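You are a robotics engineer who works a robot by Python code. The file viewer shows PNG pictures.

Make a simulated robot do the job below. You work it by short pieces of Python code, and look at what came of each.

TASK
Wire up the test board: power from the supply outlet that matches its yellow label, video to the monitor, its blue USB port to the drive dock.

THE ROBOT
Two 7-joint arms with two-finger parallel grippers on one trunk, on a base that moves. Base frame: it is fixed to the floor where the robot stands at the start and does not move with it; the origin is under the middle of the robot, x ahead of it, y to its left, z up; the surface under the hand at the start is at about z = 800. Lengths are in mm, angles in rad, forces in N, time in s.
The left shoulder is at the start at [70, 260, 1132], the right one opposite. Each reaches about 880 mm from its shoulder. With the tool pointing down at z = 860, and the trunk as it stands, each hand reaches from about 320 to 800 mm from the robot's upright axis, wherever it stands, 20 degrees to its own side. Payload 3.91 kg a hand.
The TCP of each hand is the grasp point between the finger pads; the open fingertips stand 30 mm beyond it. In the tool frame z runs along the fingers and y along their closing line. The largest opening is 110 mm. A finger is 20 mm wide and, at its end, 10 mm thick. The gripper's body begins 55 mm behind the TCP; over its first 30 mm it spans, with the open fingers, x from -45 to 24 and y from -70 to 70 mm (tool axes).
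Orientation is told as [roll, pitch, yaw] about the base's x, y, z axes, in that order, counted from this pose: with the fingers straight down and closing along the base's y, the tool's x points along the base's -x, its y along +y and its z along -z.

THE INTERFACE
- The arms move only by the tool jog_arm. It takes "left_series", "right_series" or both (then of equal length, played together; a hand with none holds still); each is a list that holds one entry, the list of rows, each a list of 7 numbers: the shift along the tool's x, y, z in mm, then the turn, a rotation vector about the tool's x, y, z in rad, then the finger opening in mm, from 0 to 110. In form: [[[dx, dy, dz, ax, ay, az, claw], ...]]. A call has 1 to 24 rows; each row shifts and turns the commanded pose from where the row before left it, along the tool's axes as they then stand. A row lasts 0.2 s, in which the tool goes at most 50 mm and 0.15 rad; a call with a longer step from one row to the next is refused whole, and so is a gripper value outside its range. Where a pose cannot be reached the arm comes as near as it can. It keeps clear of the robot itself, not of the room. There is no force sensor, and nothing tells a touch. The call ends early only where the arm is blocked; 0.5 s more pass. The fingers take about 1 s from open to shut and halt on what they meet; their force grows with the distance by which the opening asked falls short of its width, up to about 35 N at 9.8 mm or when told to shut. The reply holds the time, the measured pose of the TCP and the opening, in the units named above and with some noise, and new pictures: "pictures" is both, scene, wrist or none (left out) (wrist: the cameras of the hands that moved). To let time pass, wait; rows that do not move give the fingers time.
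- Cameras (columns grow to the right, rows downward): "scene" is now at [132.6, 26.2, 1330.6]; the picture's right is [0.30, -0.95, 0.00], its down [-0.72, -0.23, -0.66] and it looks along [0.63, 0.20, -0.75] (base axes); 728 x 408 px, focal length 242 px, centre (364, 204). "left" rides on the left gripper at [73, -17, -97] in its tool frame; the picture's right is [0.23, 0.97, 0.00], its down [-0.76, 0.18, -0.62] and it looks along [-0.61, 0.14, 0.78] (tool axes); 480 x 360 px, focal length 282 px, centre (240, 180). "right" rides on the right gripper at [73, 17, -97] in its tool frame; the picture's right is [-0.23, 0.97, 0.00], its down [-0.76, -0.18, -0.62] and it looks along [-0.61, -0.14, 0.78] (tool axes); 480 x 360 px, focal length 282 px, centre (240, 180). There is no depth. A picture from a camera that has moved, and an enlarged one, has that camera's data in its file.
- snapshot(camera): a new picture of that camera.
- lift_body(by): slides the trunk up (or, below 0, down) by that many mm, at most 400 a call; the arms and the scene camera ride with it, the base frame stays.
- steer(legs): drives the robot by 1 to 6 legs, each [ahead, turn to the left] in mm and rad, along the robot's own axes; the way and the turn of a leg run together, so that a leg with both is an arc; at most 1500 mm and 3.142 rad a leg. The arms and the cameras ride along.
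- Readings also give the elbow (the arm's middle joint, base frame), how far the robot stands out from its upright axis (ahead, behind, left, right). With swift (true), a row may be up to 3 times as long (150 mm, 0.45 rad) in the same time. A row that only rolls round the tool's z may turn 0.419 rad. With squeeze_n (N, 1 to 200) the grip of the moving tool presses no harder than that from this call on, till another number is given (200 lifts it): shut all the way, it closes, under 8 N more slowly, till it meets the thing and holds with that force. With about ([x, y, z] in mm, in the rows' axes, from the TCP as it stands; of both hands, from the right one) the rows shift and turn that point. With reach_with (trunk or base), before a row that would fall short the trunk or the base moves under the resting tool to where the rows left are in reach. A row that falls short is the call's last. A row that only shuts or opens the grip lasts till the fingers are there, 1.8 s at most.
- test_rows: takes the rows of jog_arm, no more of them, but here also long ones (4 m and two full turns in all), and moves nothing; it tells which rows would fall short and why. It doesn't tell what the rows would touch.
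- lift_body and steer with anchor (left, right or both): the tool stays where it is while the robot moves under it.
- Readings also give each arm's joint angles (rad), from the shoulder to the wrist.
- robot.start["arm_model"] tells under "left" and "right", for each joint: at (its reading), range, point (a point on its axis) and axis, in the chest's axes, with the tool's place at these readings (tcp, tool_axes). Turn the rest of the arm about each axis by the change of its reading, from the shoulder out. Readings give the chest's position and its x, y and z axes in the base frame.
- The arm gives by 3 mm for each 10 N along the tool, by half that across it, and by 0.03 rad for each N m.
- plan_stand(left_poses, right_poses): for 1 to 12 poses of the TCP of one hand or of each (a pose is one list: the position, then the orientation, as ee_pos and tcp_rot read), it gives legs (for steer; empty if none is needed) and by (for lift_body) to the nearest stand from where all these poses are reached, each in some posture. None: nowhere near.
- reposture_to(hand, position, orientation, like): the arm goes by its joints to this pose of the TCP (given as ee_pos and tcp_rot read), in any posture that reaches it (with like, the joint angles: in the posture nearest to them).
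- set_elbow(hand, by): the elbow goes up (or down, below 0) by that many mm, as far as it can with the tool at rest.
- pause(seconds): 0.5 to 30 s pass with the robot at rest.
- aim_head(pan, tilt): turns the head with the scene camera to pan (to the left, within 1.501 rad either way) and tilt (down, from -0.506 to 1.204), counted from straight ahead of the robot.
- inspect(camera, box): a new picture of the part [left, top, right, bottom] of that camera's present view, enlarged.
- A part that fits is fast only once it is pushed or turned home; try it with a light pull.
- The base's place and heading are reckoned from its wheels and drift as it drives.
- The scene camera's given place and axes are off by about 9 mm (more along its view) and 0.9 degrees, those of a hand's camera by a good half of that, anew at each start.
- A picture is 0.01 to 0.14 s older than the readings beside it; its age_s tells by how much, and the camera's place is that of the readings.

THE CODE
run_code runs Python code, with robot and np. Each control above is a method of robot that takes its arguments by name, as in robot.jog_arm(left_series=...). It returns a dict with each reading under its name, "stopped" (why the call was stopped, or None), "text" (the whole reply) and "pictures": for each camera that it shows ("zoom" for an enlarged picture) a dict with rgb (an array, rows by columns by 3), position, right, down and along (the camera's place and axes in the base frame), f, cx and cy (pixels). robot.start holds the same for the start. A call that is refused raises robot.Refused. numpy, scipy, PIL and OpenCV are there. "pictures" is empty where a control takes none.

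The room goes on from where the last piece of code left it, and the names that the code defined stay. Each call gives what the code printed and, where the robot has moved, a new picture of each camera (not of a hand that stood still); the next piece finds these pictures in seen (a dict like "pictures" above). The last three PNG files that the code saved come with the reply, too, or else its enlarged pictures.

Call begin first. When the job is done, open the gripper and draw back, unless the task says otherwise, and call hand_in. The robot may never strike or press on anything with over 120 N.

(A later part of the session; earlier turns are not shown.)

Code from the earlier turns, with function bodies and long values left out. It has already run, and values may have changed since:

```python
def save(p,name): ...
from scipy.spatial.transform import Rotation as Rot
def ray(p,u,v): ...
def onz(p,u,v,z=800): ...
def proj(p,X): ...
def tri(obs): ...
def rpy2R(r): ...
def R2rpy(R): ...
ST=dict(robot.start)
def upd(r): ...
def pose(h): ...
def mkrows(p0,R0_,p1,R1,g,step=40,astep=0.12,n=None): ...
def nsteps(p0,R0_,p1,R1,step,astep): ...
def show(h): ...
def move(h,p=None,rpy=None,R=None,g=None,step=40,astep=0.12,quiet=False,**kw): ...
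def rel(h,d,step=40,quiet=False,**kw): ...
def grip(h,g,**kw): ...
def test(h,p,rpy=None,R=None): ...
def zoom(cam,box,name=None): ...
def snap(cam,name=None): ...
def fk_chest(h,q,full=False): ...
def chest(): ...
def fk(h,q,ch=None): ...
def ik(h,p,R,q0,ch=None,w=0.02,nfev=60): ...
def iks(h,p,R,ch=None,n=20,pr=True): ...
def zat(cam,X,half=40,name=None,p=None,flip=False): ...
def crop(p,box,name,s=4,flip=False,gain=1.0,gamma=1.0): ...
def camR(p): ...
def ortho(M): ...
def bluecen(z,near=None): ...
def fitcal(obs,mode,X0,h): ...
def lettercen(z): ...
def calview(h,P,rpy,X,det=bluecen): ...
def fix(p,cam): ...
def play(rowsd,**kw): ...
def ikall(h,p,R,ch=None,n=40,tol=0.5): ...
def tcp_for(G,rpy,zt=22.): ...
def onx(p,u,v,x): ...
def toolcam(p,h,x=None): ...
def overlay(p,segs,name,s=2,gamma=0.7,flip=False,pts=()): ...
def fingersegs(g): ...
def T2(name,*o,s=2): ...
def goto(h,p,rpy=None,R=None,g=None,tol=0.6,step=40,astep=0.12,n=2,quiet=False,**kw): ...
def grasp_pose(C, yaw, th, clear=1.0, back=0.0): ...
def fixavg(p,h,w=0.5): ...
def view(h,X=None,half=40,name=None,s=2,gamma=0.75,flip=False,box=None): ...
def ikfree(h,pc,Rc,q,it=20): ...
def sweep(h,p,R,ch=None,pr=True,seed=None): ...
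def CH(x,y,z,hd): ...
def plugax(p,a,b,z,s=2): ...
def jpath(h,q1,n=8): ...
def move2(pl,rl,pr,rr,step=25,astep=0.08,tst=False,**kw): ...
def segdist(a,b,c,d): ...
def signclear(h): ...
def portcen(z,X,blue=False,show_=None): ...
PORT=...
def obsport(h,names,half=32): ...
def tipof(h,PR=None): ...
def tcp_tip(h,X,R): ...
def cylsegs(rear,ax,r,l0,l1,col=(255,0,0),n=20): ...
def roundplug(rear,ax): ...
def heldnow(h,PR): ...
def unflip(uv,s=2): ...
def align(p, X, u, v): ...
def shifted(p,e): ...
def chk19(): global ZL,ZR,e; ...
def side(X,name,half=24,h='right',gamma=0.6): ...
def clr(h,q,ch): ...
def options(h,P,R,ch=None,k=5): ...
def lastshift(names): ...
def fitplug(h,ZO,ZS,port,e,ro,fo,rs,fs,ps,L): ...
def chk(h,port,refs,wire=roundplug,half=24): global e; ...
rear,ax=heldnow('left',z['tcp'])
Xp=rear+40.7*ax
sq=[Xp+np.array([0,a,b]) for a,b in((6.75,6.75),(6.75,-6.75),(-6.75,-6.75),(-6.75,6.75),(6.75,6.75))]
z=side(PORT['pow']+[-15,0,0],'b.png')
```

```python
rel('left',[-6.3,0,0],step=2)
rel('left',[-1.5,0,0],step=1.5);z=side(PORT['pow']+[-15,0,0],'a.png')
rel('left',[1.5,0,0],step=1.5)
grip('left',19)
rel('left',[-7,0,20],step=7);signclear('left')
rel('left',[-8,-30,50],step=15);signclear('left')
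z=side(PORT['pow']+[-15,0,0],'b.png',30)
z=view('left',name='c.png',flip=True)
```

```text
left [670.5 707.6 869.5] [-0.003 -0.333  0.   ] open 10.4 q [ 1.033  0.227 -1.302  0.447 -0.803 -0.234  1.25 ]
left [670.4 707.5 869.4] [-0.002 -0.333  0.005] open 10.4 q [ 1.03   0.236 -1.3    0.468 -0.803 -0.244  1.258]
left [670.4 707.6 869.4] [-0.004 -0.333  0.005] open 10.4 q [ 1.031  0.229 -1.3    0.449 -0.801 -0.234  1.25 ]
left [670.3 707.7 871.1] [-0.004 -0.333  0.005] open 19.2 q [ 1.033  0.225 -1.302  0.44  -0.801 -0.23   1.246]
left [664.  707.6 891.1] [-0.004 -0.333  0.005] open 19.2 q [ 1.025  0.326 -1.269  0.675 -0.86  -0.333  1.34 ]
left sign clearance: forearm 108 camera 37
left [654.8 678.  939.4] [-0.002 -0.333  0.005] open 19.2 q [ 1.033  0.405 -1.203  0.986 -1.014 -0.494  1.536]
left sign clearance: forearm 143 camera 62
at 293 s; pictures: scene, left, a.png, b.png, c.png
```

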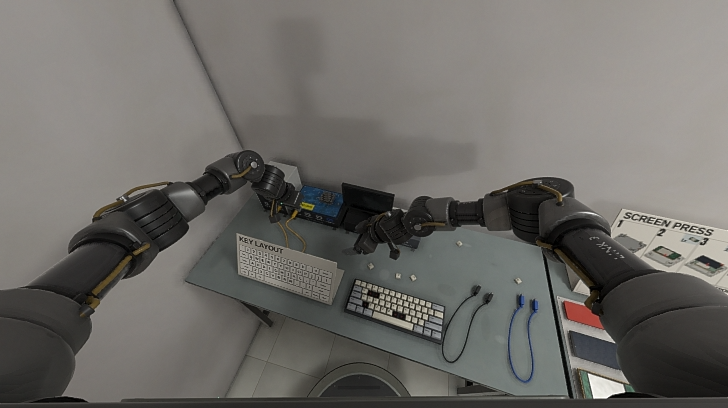

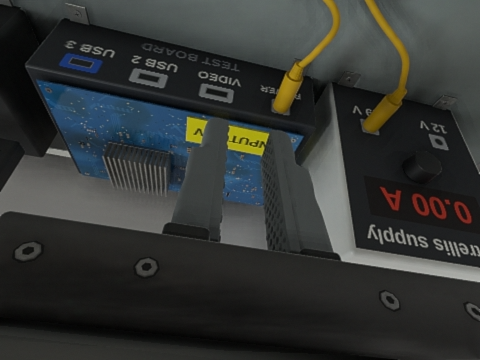

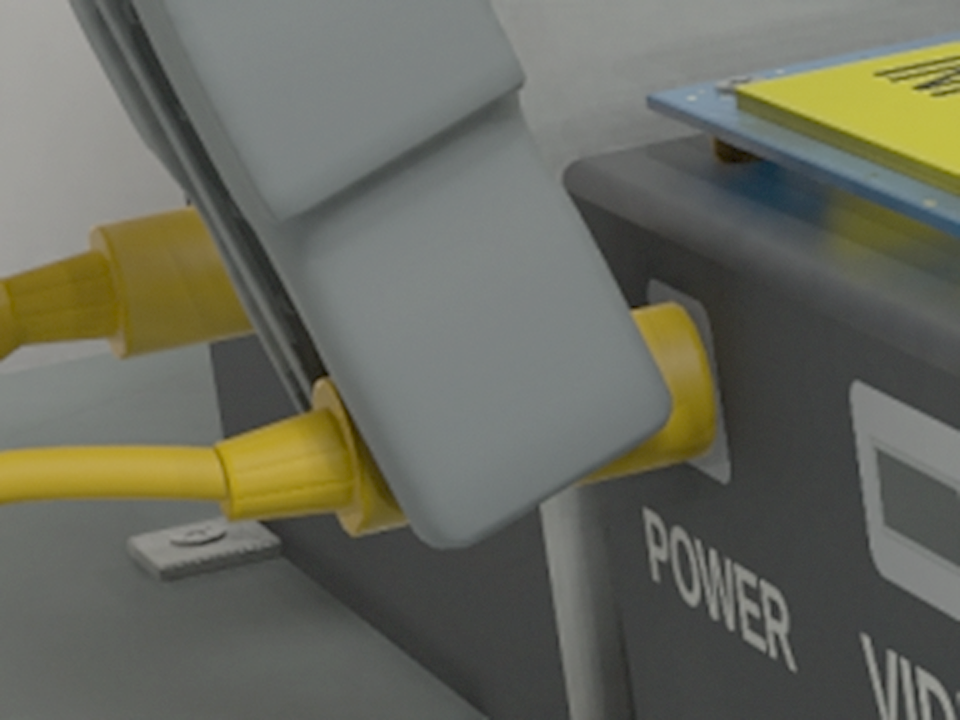

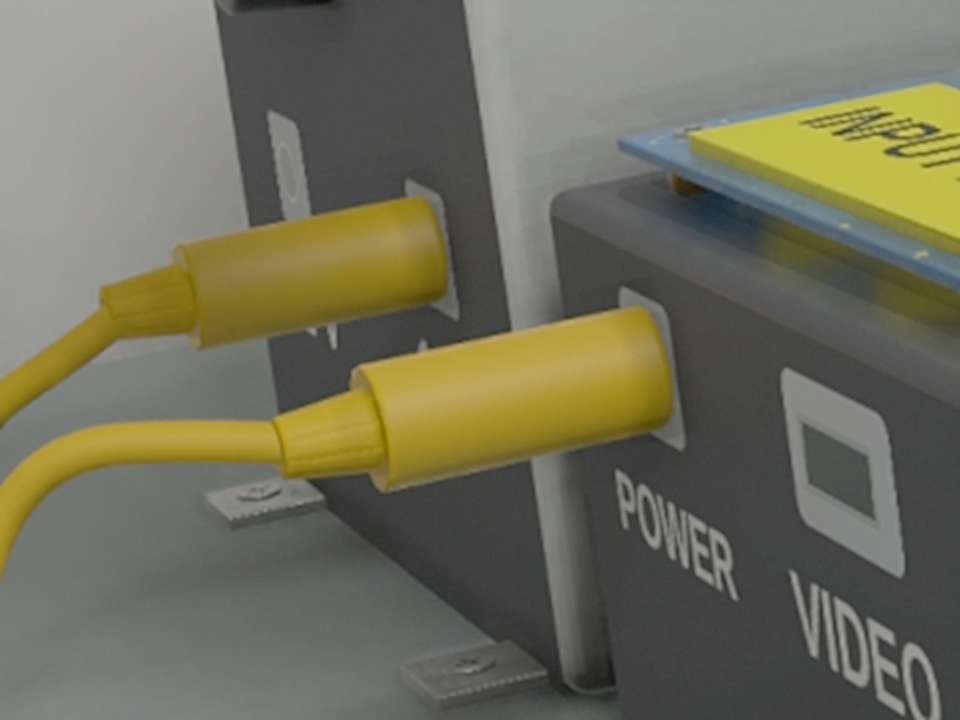

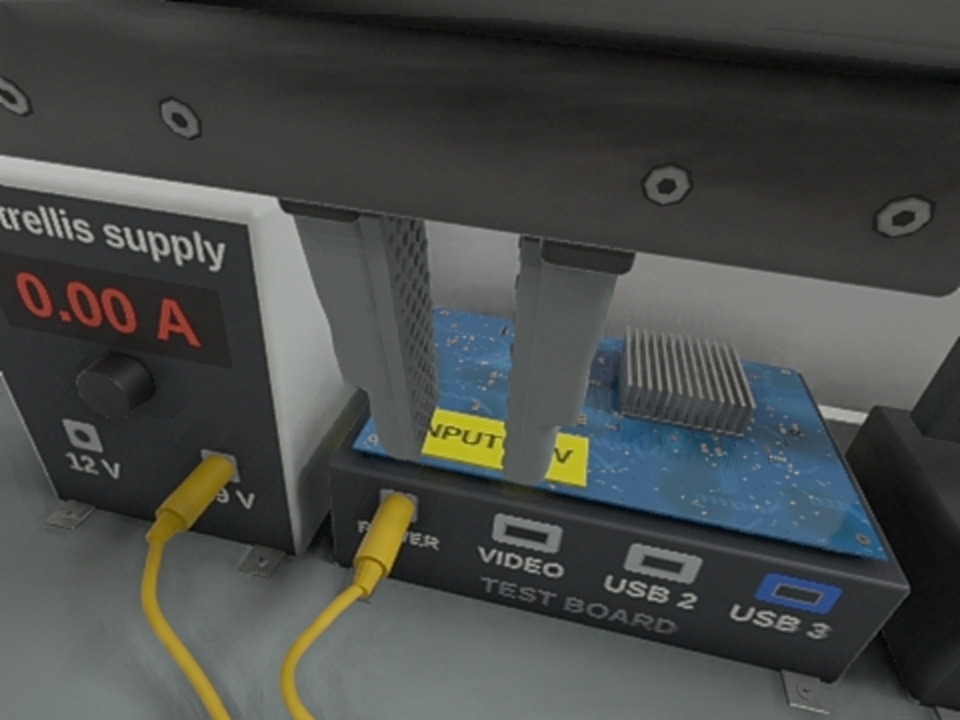

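```python
move('right',[610,300,970],[0,-0.5,1.0],g=28)
move('right',[600,200,970],[0,-0.3,0.5])
move('left',[620,670,1000],[0,-0.4,0.1])
test('left',[510,640,1090],[0,-0.7,0.4])
o=sweep('left',[510,640,1090],rpy2R([0,-0.7,0.4]))
```

```text
right [609.7 301.5 968.9] [ 0.001 -0.506  1.002] open 28.1 q [ 1.267  0.524 -1.902  1.834 -0.649 -0.602  1.901]
right [599.8 196.7 969.7] [-0.003 -0.3    0.504] open 28.1 q [ 1.319  0.6   -1.918  1.955 -1.03  -0.637  2.616]
left [ 621.2  668.3 1001.5] [ 0.    -0.399  0.097] open 19.2 q [ 1.007  0.536 -1.101  1.391 -1.196 -0.665  1.874]
left hand would fall short: row 2 (row 2: joint 5, 7 at its end (1 is at the shoulder); short by 20.0 mm and 0.052 rad; another posture of the arm reaches the last pose; with reach_with the robot looks for a place from which the rows are in reach)
    q3 -1.95..-2.53 q7 -2.9..-2.8 m0.13
at 298 s; pictures: scene, right, left
```

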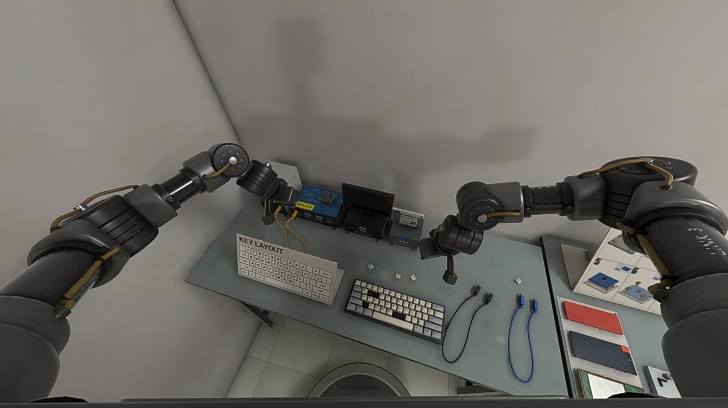

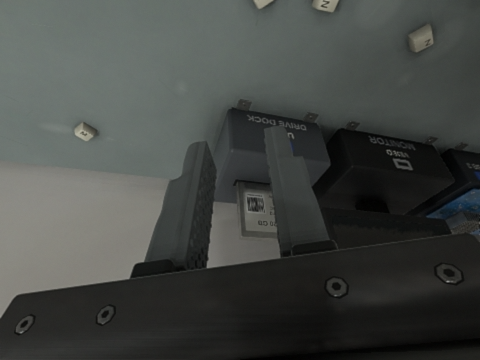

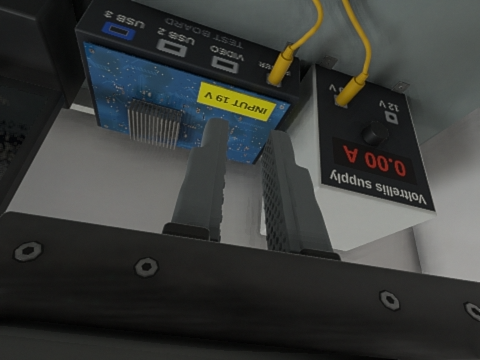

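```python
move('left',[620,610,990],[0,-0.4,0.0])
r=upd(robot.steer(legs=[[0,-0.4]],anchor='left'));print(r['stopped'],ST['robot x, y, heading'],ST['stands out'],ST['left_elbow']);show('left');show('right')
r=upd(robot.lift_body(by=-70,anchor='both'));print(r['stopped'],ST['chest position'],ST['stands out'])
move('right',[590,10,885],[0,-0.1,-0.3])
K0=view('right',[590,-10,815],80,'a.png')
```

```text
left [618.7 611.  986.8] [ 0.003 -0.399 -0.001] open 19.2 q [ 0.981  0.461 -1.129  1.429 -1.196 -0.71   1.871]
None [89.2, 258.7, -0.108] [515.0, 284.0, 650.0, 523.0] [378.4, 801.1, 1258.0]
left [623.3 606.5 988.3] [ 0.003 -0.398 -0.014] open 19.2 q [ 0.74   1.026 -1.026  1.862 -1.131 -0.696  2.171]
right [532.1  -1.8 970.3] [-0.005 -0.293  0.092] open 28.1 q [ 1.312  0.599 -1.906  1.951 -1.042 -0.635  2.615]
None [90.0, 259.9, 1340.4] [515.0, 284.0, 656.0, 524.0]
right [590.6   9.3 887.2] [ 0.    -0.099 -0.3  ] open 28.1 q [ 1.314  0.426 -1.834  1.543 -1.166 -0.319  2.862]
at 306 s; pictures: scene, right, left, a.png
```

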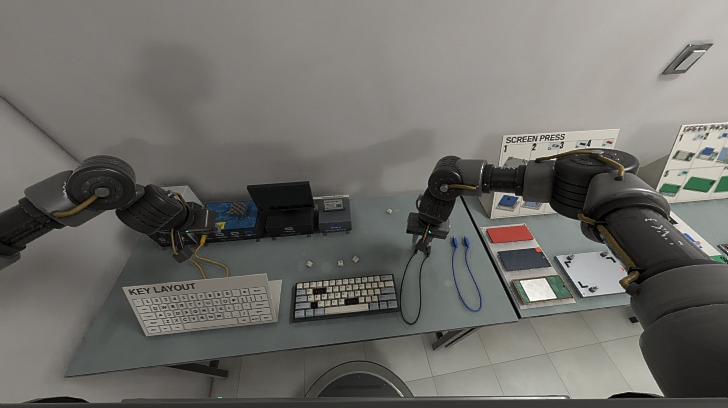

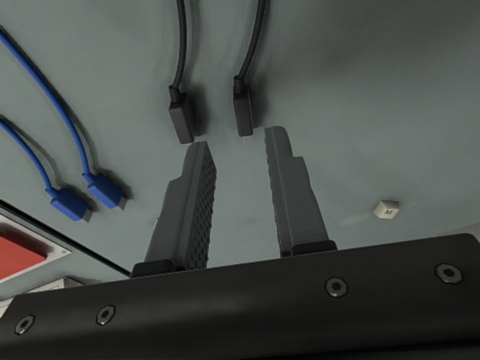

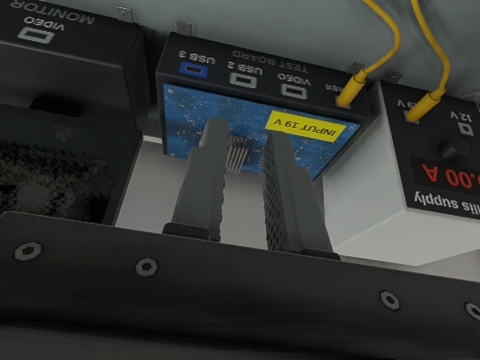

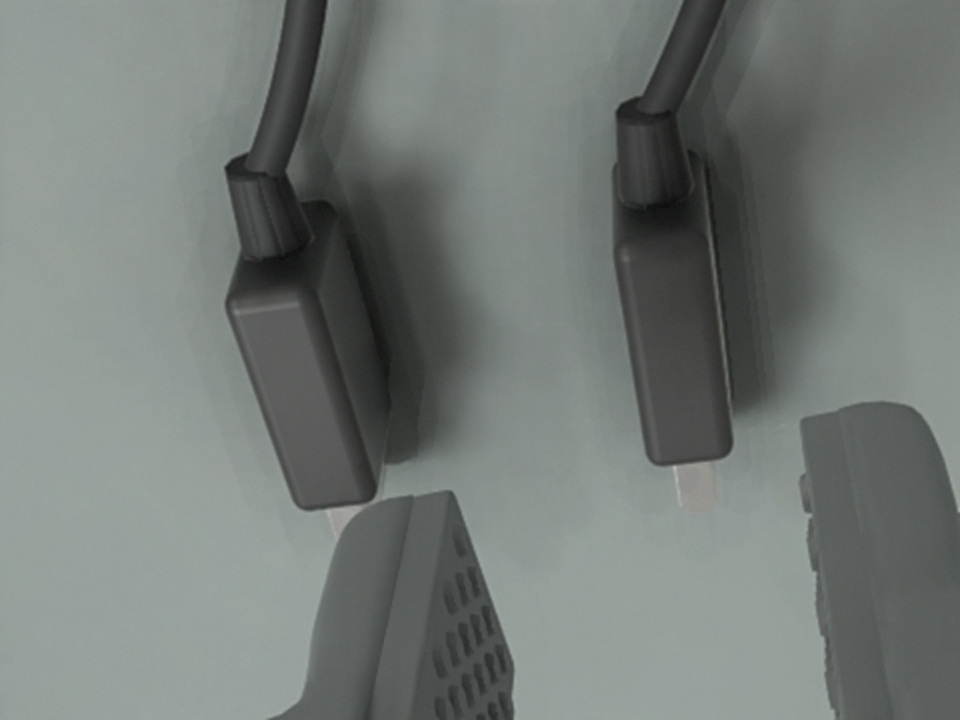

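```python
CKL,yKL=plugax(K0,(660,244),(691,464),820);CKR,yKR=plugax(K0,(272,300),(337,507),820)
def Rrolled(yaw,th,roll): return Rot.from_euler('z',yaw).as_matrix()@Rot.from_euler('x',roll).as_matrix()@rpy2R([0,-th,0])
print(Rrolled(0,0.1,0.85)[:,2])
for nm,P,yaw,ro in (('graspL',[596,7,842],yKL,0),('graspR',[581,-30,842],yKR,0),('stage+',[620,115,832],0.1,0.85),('stage-',[620,150,832],0.1,-0.85),('R+',[600,-40,832],0,0.85),('R-',[600,-10,832],0,-0.85)):
    print(nm,end='');sweep('right',P,Rrolled(yaw,0.1,ro))
```

```text
centre [597.767   9.868 820.   ] len 26.6 yaw -0.387
centre [582.903 -26.946 820.   ] len 26.0 yaw -0.394
[ 0.1    0.748 -0.657]
graspL    q3 -1.18..-2.07 q7 2.6..2.9 m0.25
graspR    q3 -1.18..-2.21 q7 2.6..3.0 m0.27
stage+    q3 1.10..0.77 q7 0.1..0.7 m0.15 | q3 -0.08..-2.52 q7 1.1..2.7 m0.80
stage-    q3 -1.18..-1.41 q7 1.1..0.1 m0.18 | q3 -1.16..-1.41 q7 1.5..0.1 m0.18 | q3 -1.18..-1.18 q7 1.5..1.1 m0.16
R+    q3 0.97..1.43 q7 -0.8..0.4 m0.09 | q3 -0.52..-2.49 q7 1.2..2.6 m0.86
R-    q3 -2.52..-2.52 q7 2.7..2.7 m0.03 | q3 -0.72..-1.66 q7 1.8..-0.4 m0.11
at 306 s; pictures: none, as the robot has not moved
```

```python
def edge_grasp(C,yaw,ztip,th=0.1):
    R=rpy2R([0,-th,yaw]);tip=np.array([C[0],C[1],ztip]);return tip-30*R[:,2],R
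Pg,Rg=edge_grasp(CKL,yKL,811)
goto('right',Pg+[0,0,20],R=Rg,g=24,step=15);goto('right',Pg,R=Rg,step=8)
grip('right',0)
K1=view('right',box=[170,80,310,185],name='a.png')
rel('right',[0,0,35],step=12)
z=zoom('scene',[360,200,520,335],'b.png')
```

```text
right [594.7  10.2 860.7] [-0.001 -0.099 -0.386] open 24.1 q [ 1.283  0.394 -1.862  1.461 -1.117 -0.318  2.902]
right [595.    9.5 840.5] [ 0.001 -0.107 -0.396] open 24.1 q [ 1.243  0.382 -1.868  1.417 -1.079 -0.34   2.875]
right [595.2   9.6 840.4] [ 0.001 -0.107 -0.396] open 8.7 q [ 1.243  0.382 -1.868  1.415 -1.079 -0.34   2.875]
right [595.2   9.8 875.9] [ 0.001 -0.107 -0.396] open 8.7 q [ 1.295  0.41  -1.831  1.499 -1.159 -0.33   2.93 ]
at 313 s; pictures: scene, right, a.png, b.png
```

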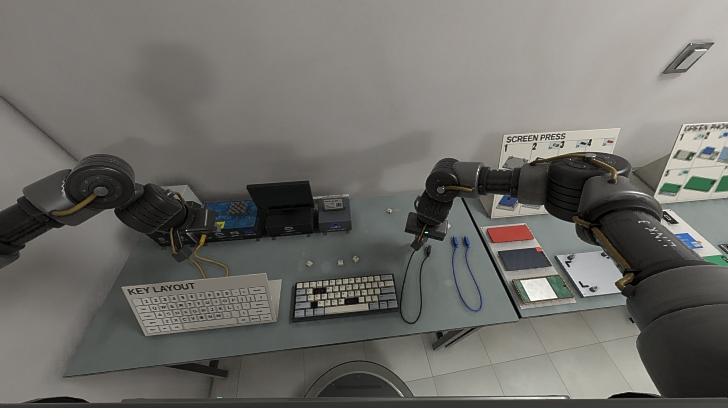

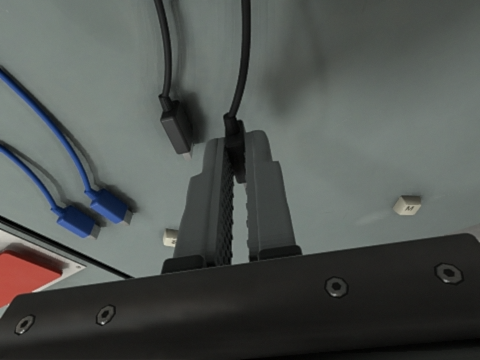

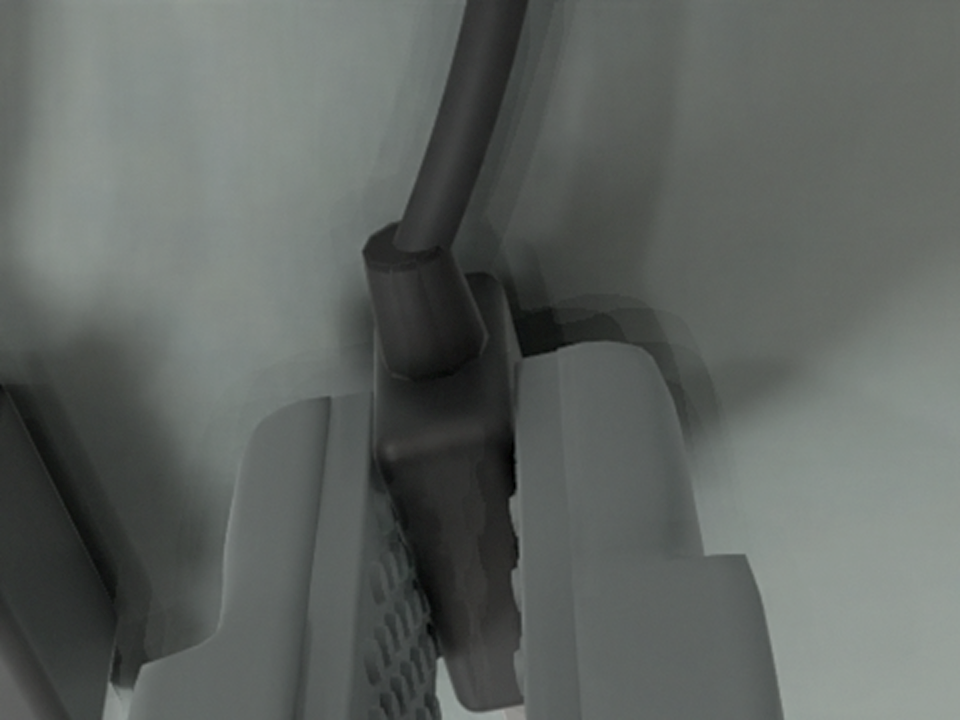

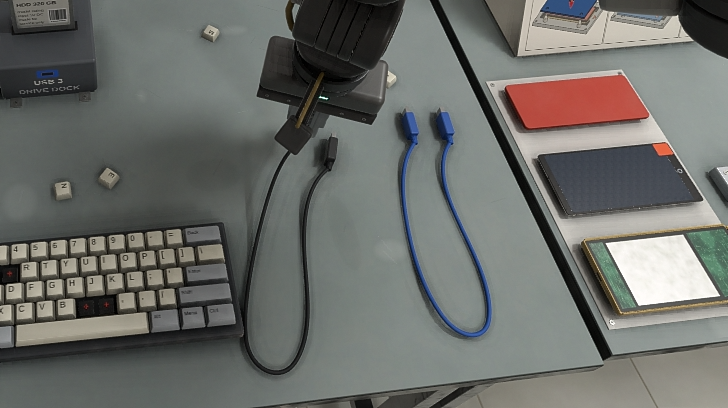

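```python
def tip_pose(C,yaw,roll,ztip,th=0.1):
    R=Rrolled(yaw,th,roll);return np.array([C[0],C[1],ztip])-30*R[:,2],R
Pt,Rt=tip_pose([635,135],0.3,0.85,812)
move('right',[625,80,880],[0,-0.1,0.1],step=15,astep=0.08)
move('right',Pt+[0,0,35],R=Rt,step=15,astep=0.08)
z=zoom('scene',[340,190,500,325],'a.png')
goto('right',Pt+[0,0,4],R=Rt,step=8)
K2=view('right',box=[150,60,330,195],name='b.png')
z=zoom('scene',[350,205,440,255],'c.png')
```

```text
right [623.4  79.4 880.9] [ 0.005 -0.093  0.099] open 8.7 q [ 1.344  0.236 -1.895  1.356 -1.094 -0.209  2.482]
right [640.2 112.4 865.4] [ 0.853 -0.068  0.23 ] open 8.7 q [ 1.152  0.288 -1.792  0.855 -0.74   0.717  1.897]
right [637.2 112.  835. ] [ 0.852 -0.071  0.224] open 8.7 q [ 1.103  0.23  -1.833  0.723 -0.703  0.773  1.864]
at 320 s; pictures: scene, right, a.png, b.png, c.png
```

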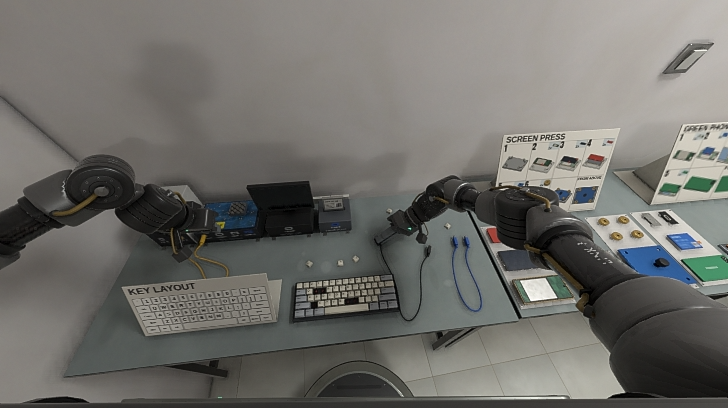

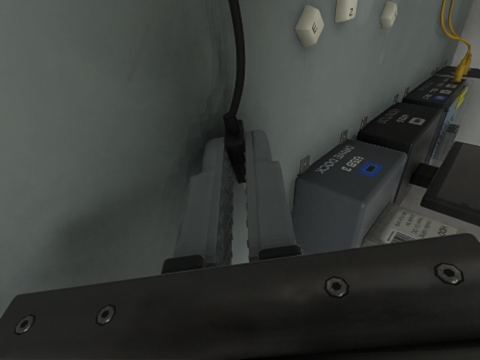

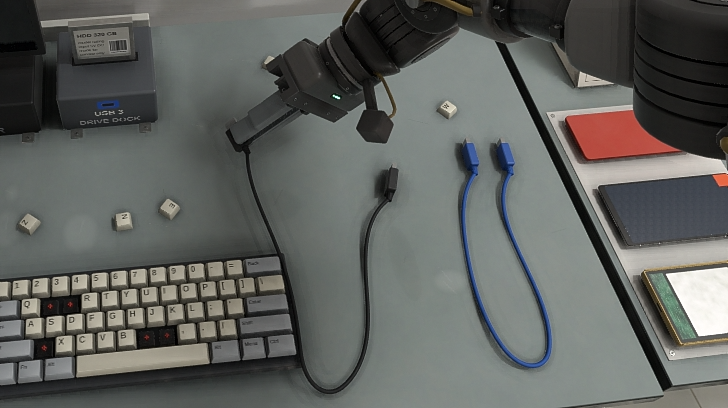

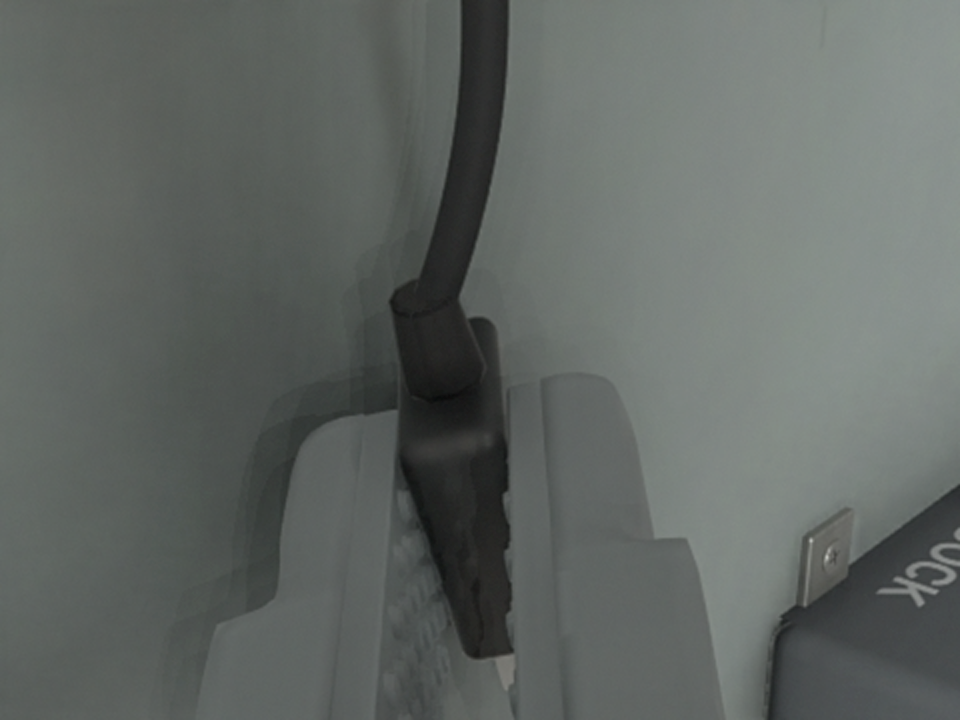

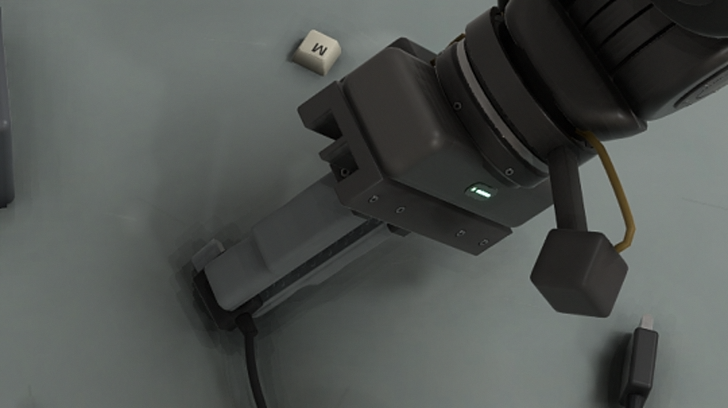

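```python
rel('right',[0,0,-4],step=4)
grip('right',14)
K3=view('right',box=[150,60,330,195],name='a.png')
rel('right',-Rt[:,2]*14+[0,0,-1],step=4)
K4=view('right',box=[150,60,330,195],name='b.png')
rel('right',-Rt[:,2]*15+[0,0,15],step=10)
z=zoom('scene',[350,205,440,255],'c.png')
```

```text
right [638.2 113.  832.4] [ 0.851 -0.068  0.224] open 8.7 q [ 1.1    0.225 -1.838  0.709 -0.702  0.782  1.861]
right [638.3 113.5 832.8] [ 0.854 -0.066  0.229] open 13.8 q [ 1.103  0.216 -1.848  0.695 -0.702  0.796  1.855]
right [639.1 103.3 838.9] [ 0.85  -0.068  0.229] open 13.9 q [ 1.114  0.239 -1.841  0.717 -0.716  0.792  1.852]
right [642.   88.8 864.7] [ 0.85  -0.068  0.227] open 13.9 q [ 1.155  0.307 -1.799  0.822 -0.763  0.754  1.857]
at 324 s; pictures: scene, right, a.png, b.png, c.png
```

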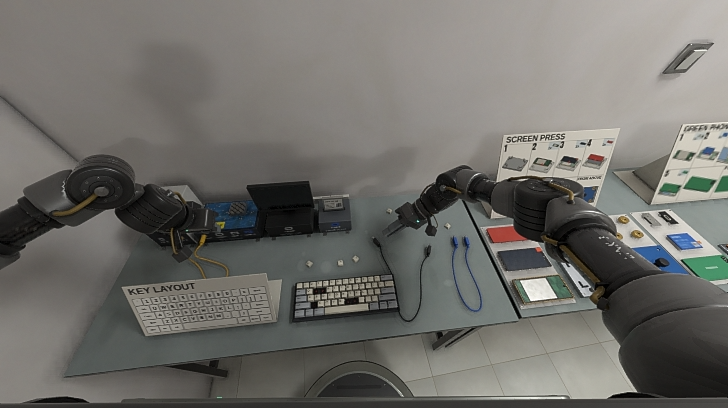

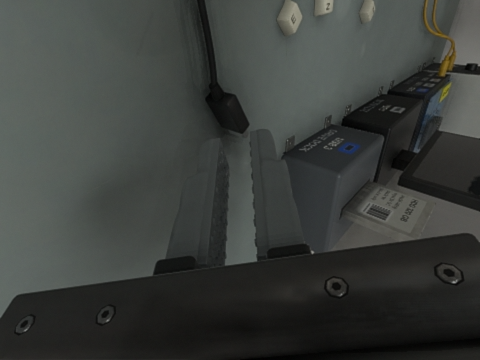

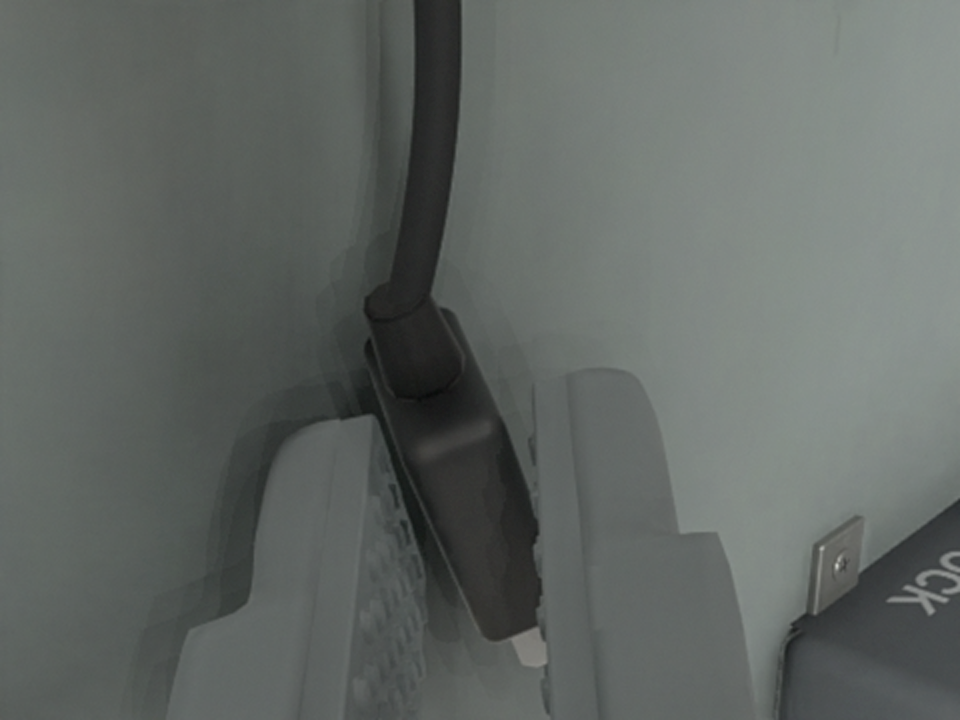

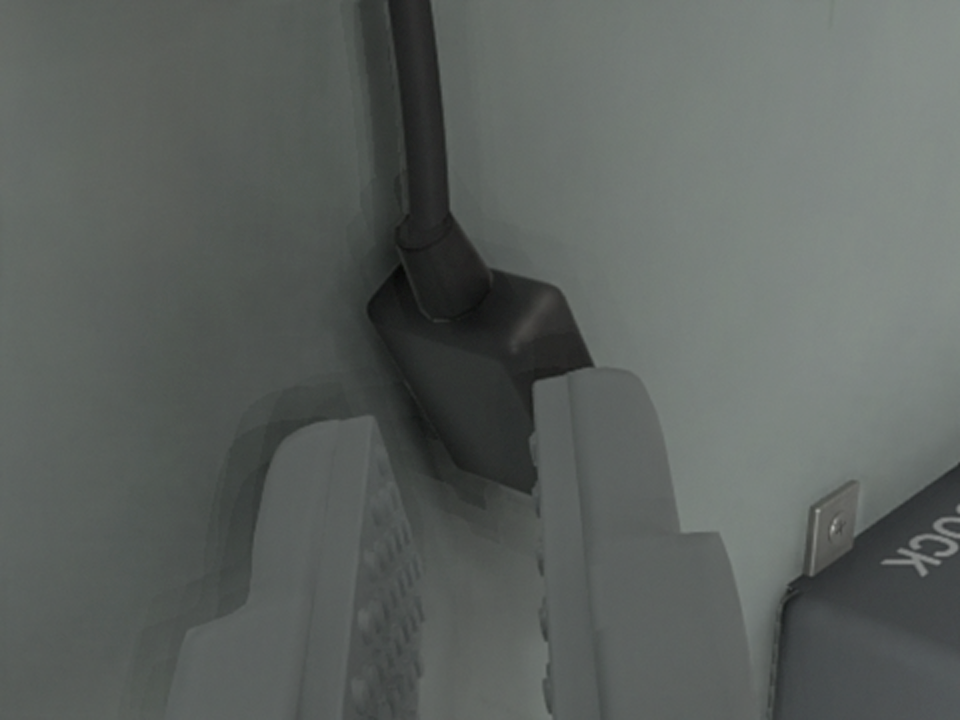

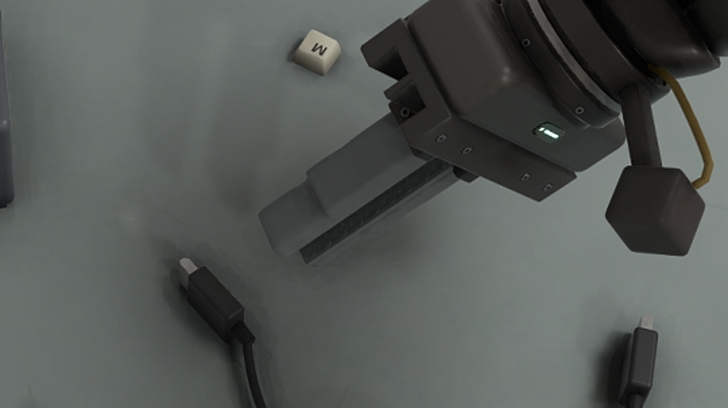

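```python
def Rz(a): return Rot.from_euler('z',a).as_matrix()
def Rx(a): return Rot.from_euler('x',a).as_matrix()
def Ry(a): return Rot.from_euler('y',a).as_matrix()
# plug frame F: columns u (axis), then two cross axes; origin = centre of the body's rear face
def giver_pose(O,F,th=0.0,w_tip=-7.5,ug=39.5):
    R=F@rpy2R([0,-th,0]);tip=O+F@[ug,0,w_tip];return tip-30*R[:,2],R
def taker_pose(O,F,th=0.25,u1=11.5,zt=22.):
    R=F@Rx(-np.pi/2)@rpy2R([0,-th,0]);return O+F@[u1,0,0]-zt*R[:,2],R
move('right',[625,110,900],[0,0,0.4])
for zc in (1280,1340,1400):
  for O,ro in ((np.array([585,150,960.]),0.785),(np.array([585,150,960.]),1.0)):
    F=Rz(0)@Rx(ro);ch=CH(90,259,zc,-0.108)
    print(zc,ro,'R',end='');sweep('right',*giver_pose(O,F),ch)
    print(zc,ro,'L',end='');sweep('left',*taker_pose(O,F),ch)
K5=view('right',[640,140,815],60,'a.png')
```

```text
right [623.7 113.8 899.9] [-0.004  0.001  0.402] open 13.9 q [ 1.412  0.108 -1.97   1.264 -1.127 -0.031  2.241]
1280 0.785 R    q3 -0.84..-2.53 q7 2.3..3.0 m0.52
1280 0.785 L    q3 -0.61..-1.69 q7 2.6..3.0 m0.28
1280 1.0 R    q3 -0.64..-2.49 q7 2.1..2.9 m0.62
1280 1.0 L    q3 -1.05..-1.11 q7 2.9..3.0 m0.05 | q3 -2.10..-2.53 q7 -3.0..-2.8 m0.17
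1340 0.785 R    q3 -0.75..-2.50 q7 2.1..2.9 m0.62
1340 0.785 L    q3 -0.28..-2.09 q7 2.1..3.0 m0.52
1340 1.0 R    q3 -0.62..-2.49 q7 1.9..2.9 m0.71
1340 1.0 L    q3 -0.77..-1.61 q7 2.6..2.9 m0.27 | q3 -2.36..-2.52 q7 -3.0..-2.9 m0.10
1400 0.785 R    q3 -0.64..-2.49 q7 1.8..2.8 m0.71
1400 0.785 L    q3 0.13..-2.32 q7 1.4..3.0 m0.71
1400 1.0 R    q3 -0.58..-2.51 q7 1.6..2.9 m0.81
1400 1.0 L    q3 0.00..-1.96 q7 1.4..2.9 m0.50 | q3 -2.53..-2.53 q7 -3.0..-3.0 m0.03
at 326 s; pictures: scene, right, a.png
```

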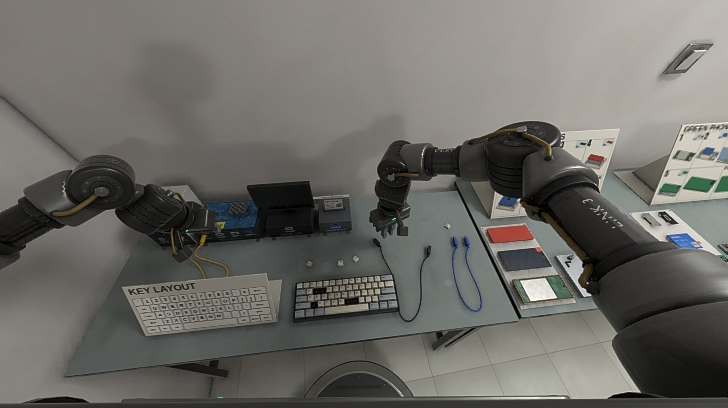

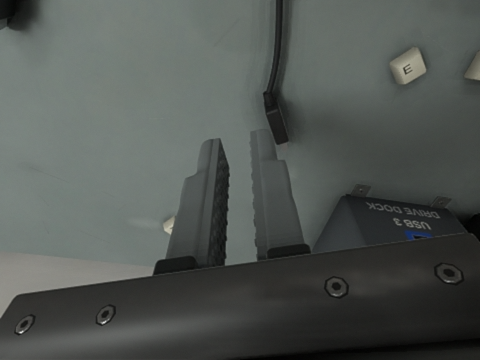

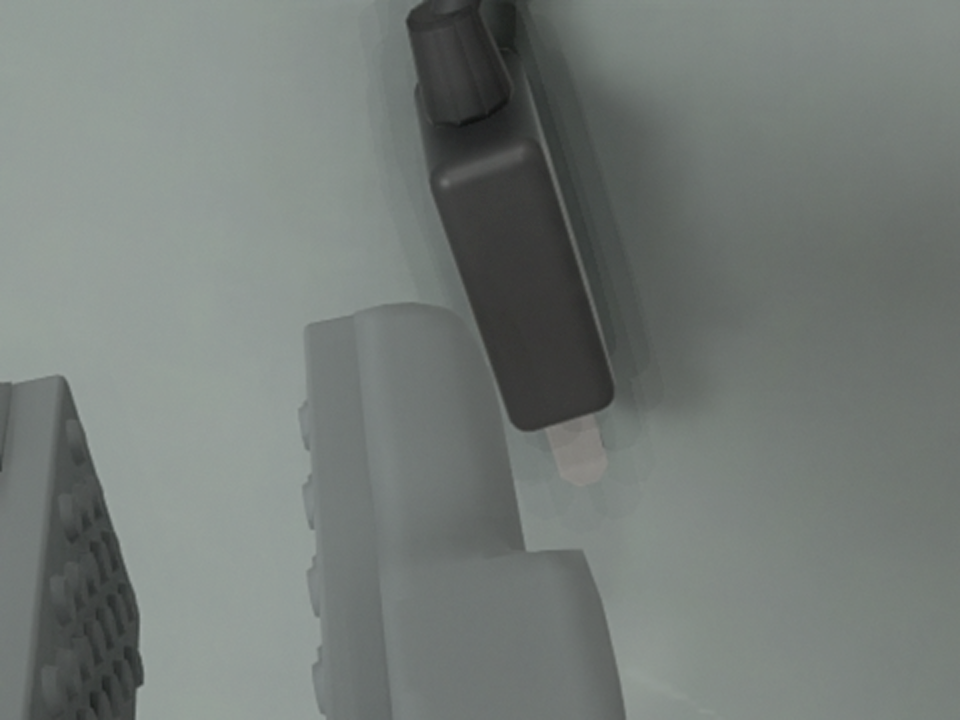

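```python
C,yaw=plugax(K5,(486,160),(568,420),820)
r=upd(robot.lift_body(by=-60,anchor='both'));print(r['stopped'],ST['chest position'],ST['stands out'])
u=np.array([np.cos(yaw),np.sin(yaw),0]);O=np.array([C[0],C[1],809.5])-14*u;F=Rz(yaw)
Pg,Rg=giver_pose(O,F)
goto('right',Pg+[0,0,30],R=Rg,g=20)
K6=view('right',O+20*u,45,'a.png')
```

```text
centre [630.715 141.609 820.   ] len 26.4 yaw 0.535
None [89.7, 259.1, 1279.4] [595.0, 284.0, 660.0, 359.0]
right [653.3 152.  862. ] [-0.003  0.003  0.537] open 19.7 q [ 1.456 -0.038 -2.009  1.075 -1.136  0.098  2.086]
at 331 s; pictures: scene, right, a.png
```

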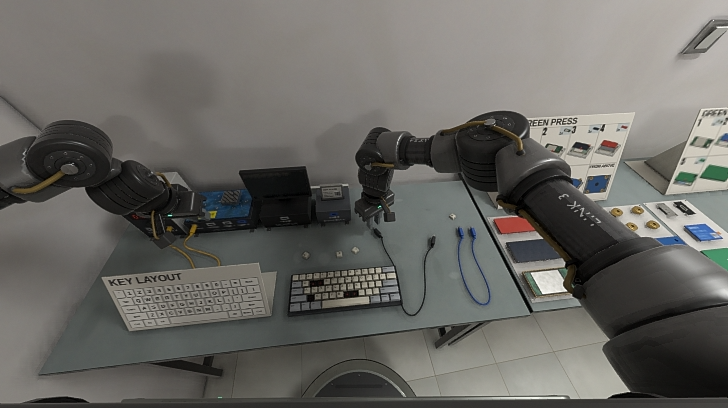

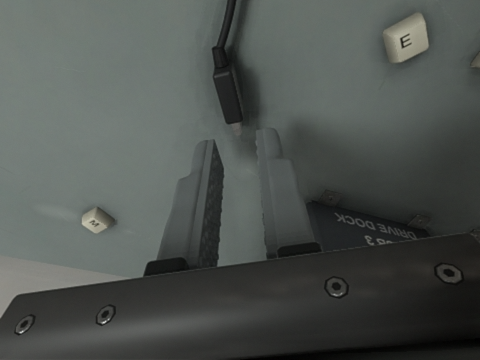

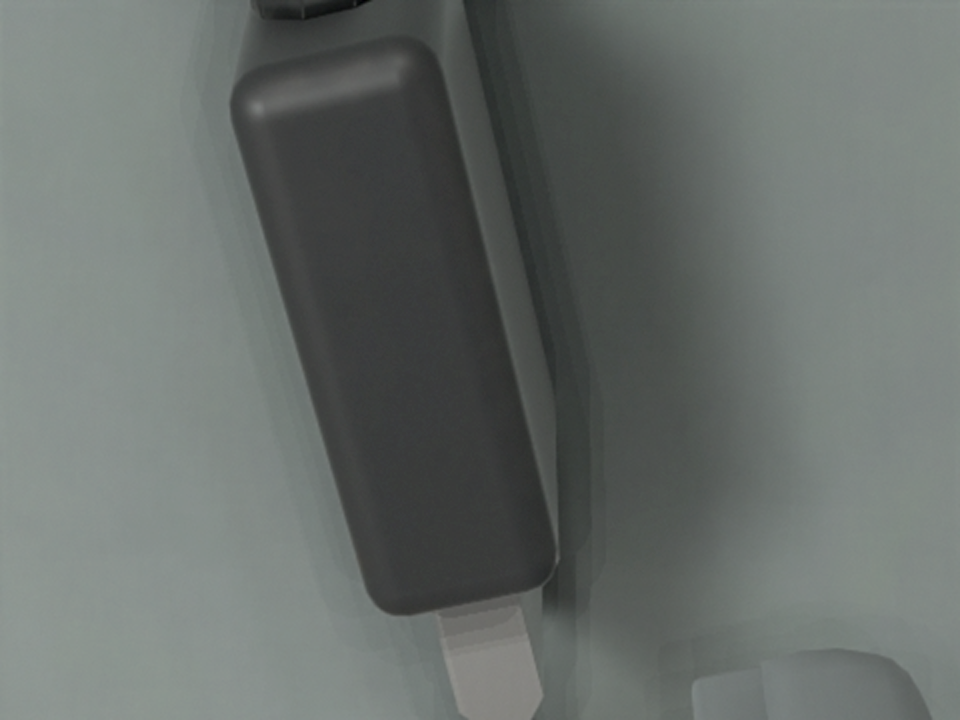

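```python
def boxsegs(O,F,u0,u1,a,b,col=(255,0,0)):
    V={(i,j,k):O+F@[(u0,u1)[i],(-a,a)[j],(-b,b)[k]] for i in(0,1) for j in(0,1) for k in(0,1)}
    return [(V[p],V[q],col) for p in V for q in V if p<q and sum(abs(x-y) for x,y in zip(p,q))==1]
def fingersW(PR,g): P,R=PR;return [(P+R@np.array(a),P+R@np.array(b),(0,255,0)) for a,b in fingersegs(g)]
C,yaw=plugax(K6,(336,70),(470,603),819.5)
u=np.array([np.cos(yaw),np.sin(yaw),0]);O=np.array([C[0],C[1],809.5])-14*u;F=Rz(yaw)
Pg,Rg=giver_pose(O,F)
goto('right',Pg,R=Rg,step=8)
K7=view('right',O+22*u,55)
overlay(K7,boxsegs(O,F,0,28,5,10.5)+boxsegs(O,F,28,36.5,2.25,7,(255,0,255))+fingersW(K7['tcp'],20),'a.png')
```

```text
centre [632.674 139.978 819.5  ] len 26.9 yaw 0.532
right [654.6 153.7 832.6] [-0.002  0.005  0.529] open 19.7 q [ 1.396 -0.066 -2.035  0.976 -1.101  0.098  2.042]
at 333 s; pictures: scene, right, a.png
```

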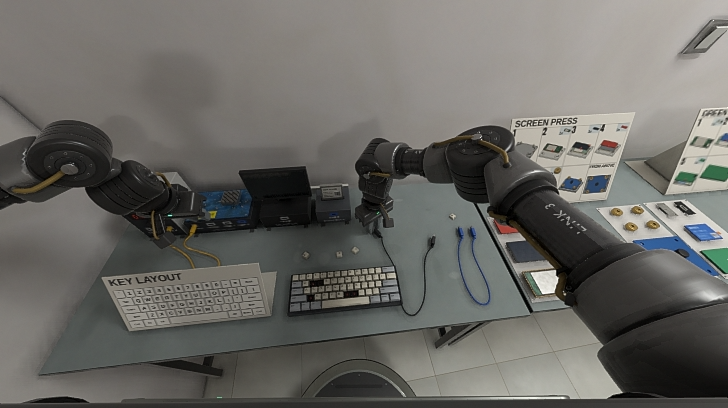

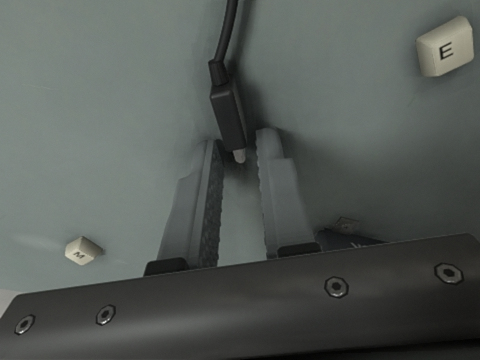

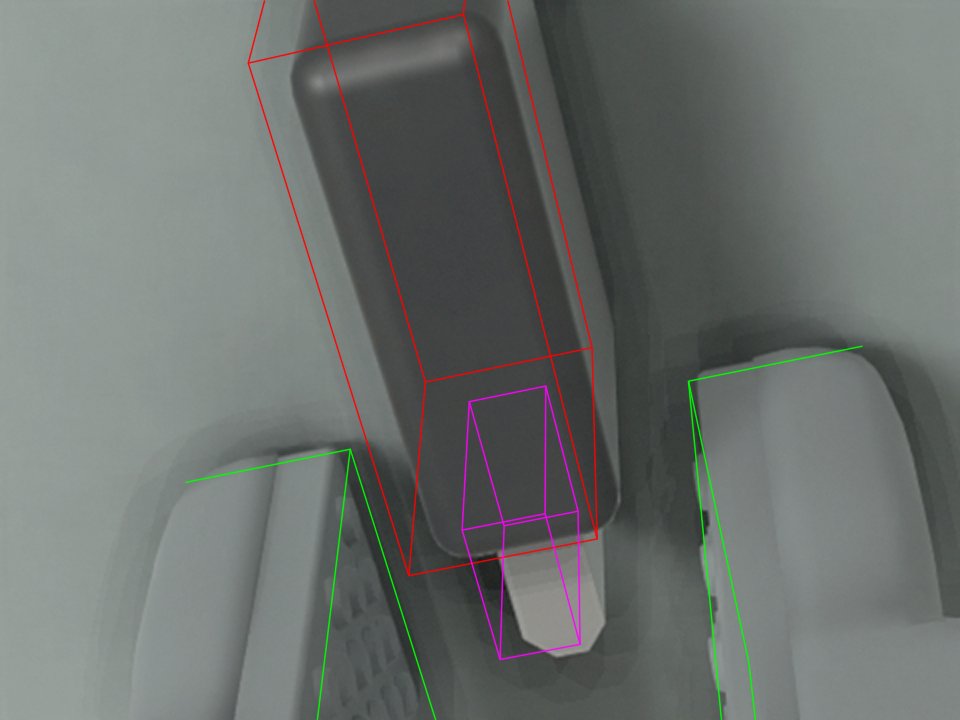

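```python
rel('right',F@[0,1.4,0],step=2)
grip('right',0)
K8=view('right',box=[170,70,310,175],name='a.png')
rel('right',[0,0,40],step=10)
K9=view('right',box=[170,70,310,175],name='b.png')
```

```text
right [653.2 154.  831.2] [-0.003  0.005  0.529] open 19.7 q [ 1.395 -0.068 -2.035  0.981 -1.103  0.094  2.046]
right [653.5 153.  832.1] [-0.003  0.005  0.529] open 3.1 q [ 1.395 -0.066 -2.035  0.981 -1.103  0.094  2.046]
right [653.9 154.5 870.5] [-0.003  0.005  0.529] open 3.1 q [ 1.484 -0.042 -2.03   1.093 -1.129  0.124  2.117]
at 336 s; pictures: scene, right, a.png, b.png
```

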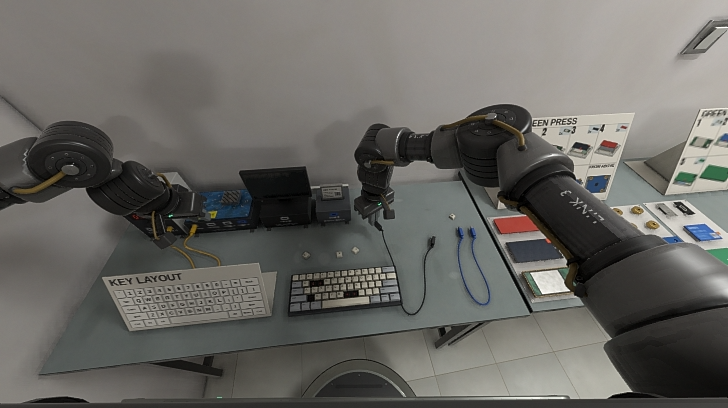

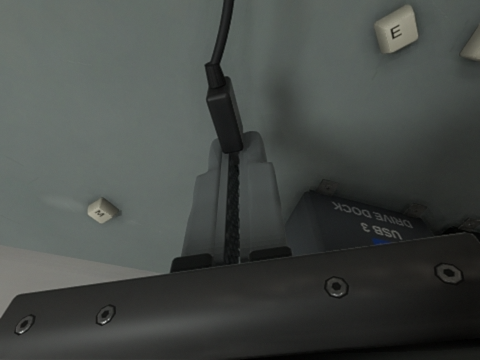

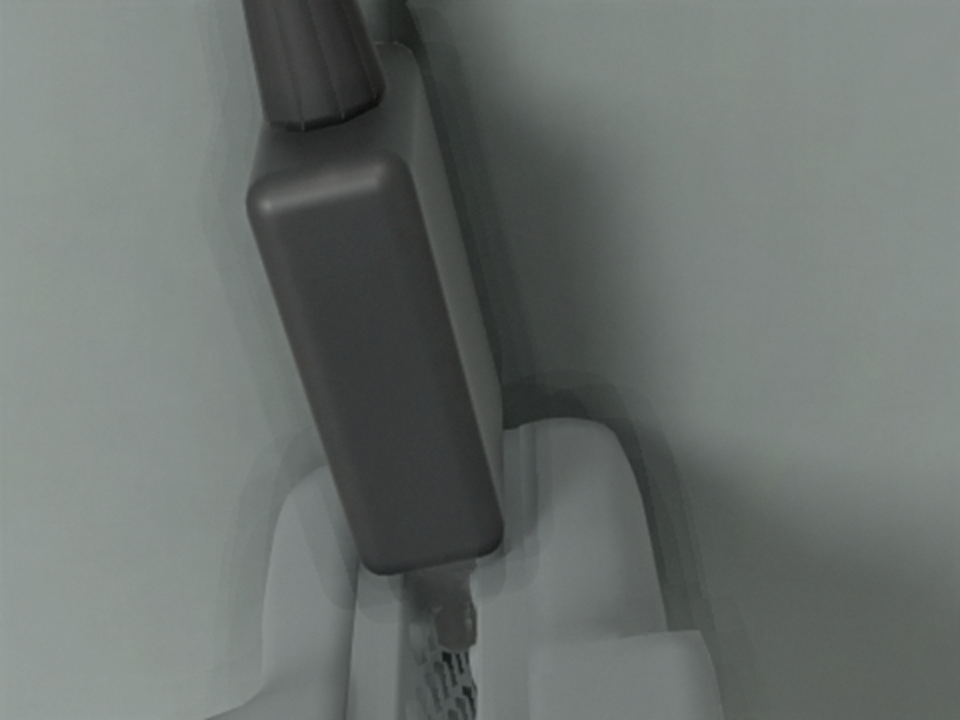

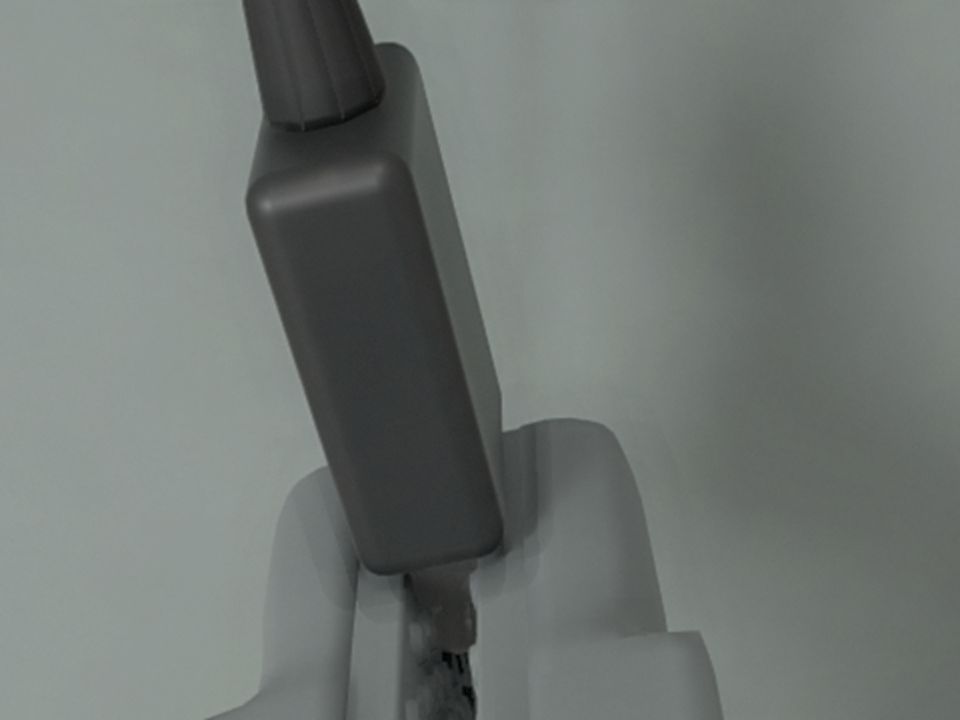

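```python
r=upd(robot.lift_body(by=115,anchor='left'));print(r['stopped'],ST['chest position'],ST['stands out'])
O=np.array([595,150,950.]);F=Rx(0.785)
Pg,Rg=giver_pose(O,F);goto('right',Pg,R=Rg,step=20,astep=0.08)
Pt,Rt=taker_pose(O,F);print(Pt,R2rpy(Rt))
move('left',[610,480,1000],R2rpy(Rt)*[0.6,1,1],g=42)
test('left',Pt-60*Rt[:,2],R=Rt);test('left',Pt,R=Rt)
```

```text
None [91.4, 258.8, 1391.6] [625.0, 284.0, 654.0, 324.0]
right [636.  135.2 963.9] [ 0.788 -0.002  0.   ] open 3.1 q [ 1.155  0.424 -1.625  1.246 -0.738  0.337  2.26 ]
[601.057 165.079 965.067] [-0.802 -0.176  0.179]
left [609.7 479.3 999.8] [-0.479 -0.175  0.18 ] open 42.5 q [ 0.883  0.967 -1.166  1.902 -0.986 -0.302  2.473]
every row is in reach
every row is in reach
at 344 s; pictures: scene, right, left
```

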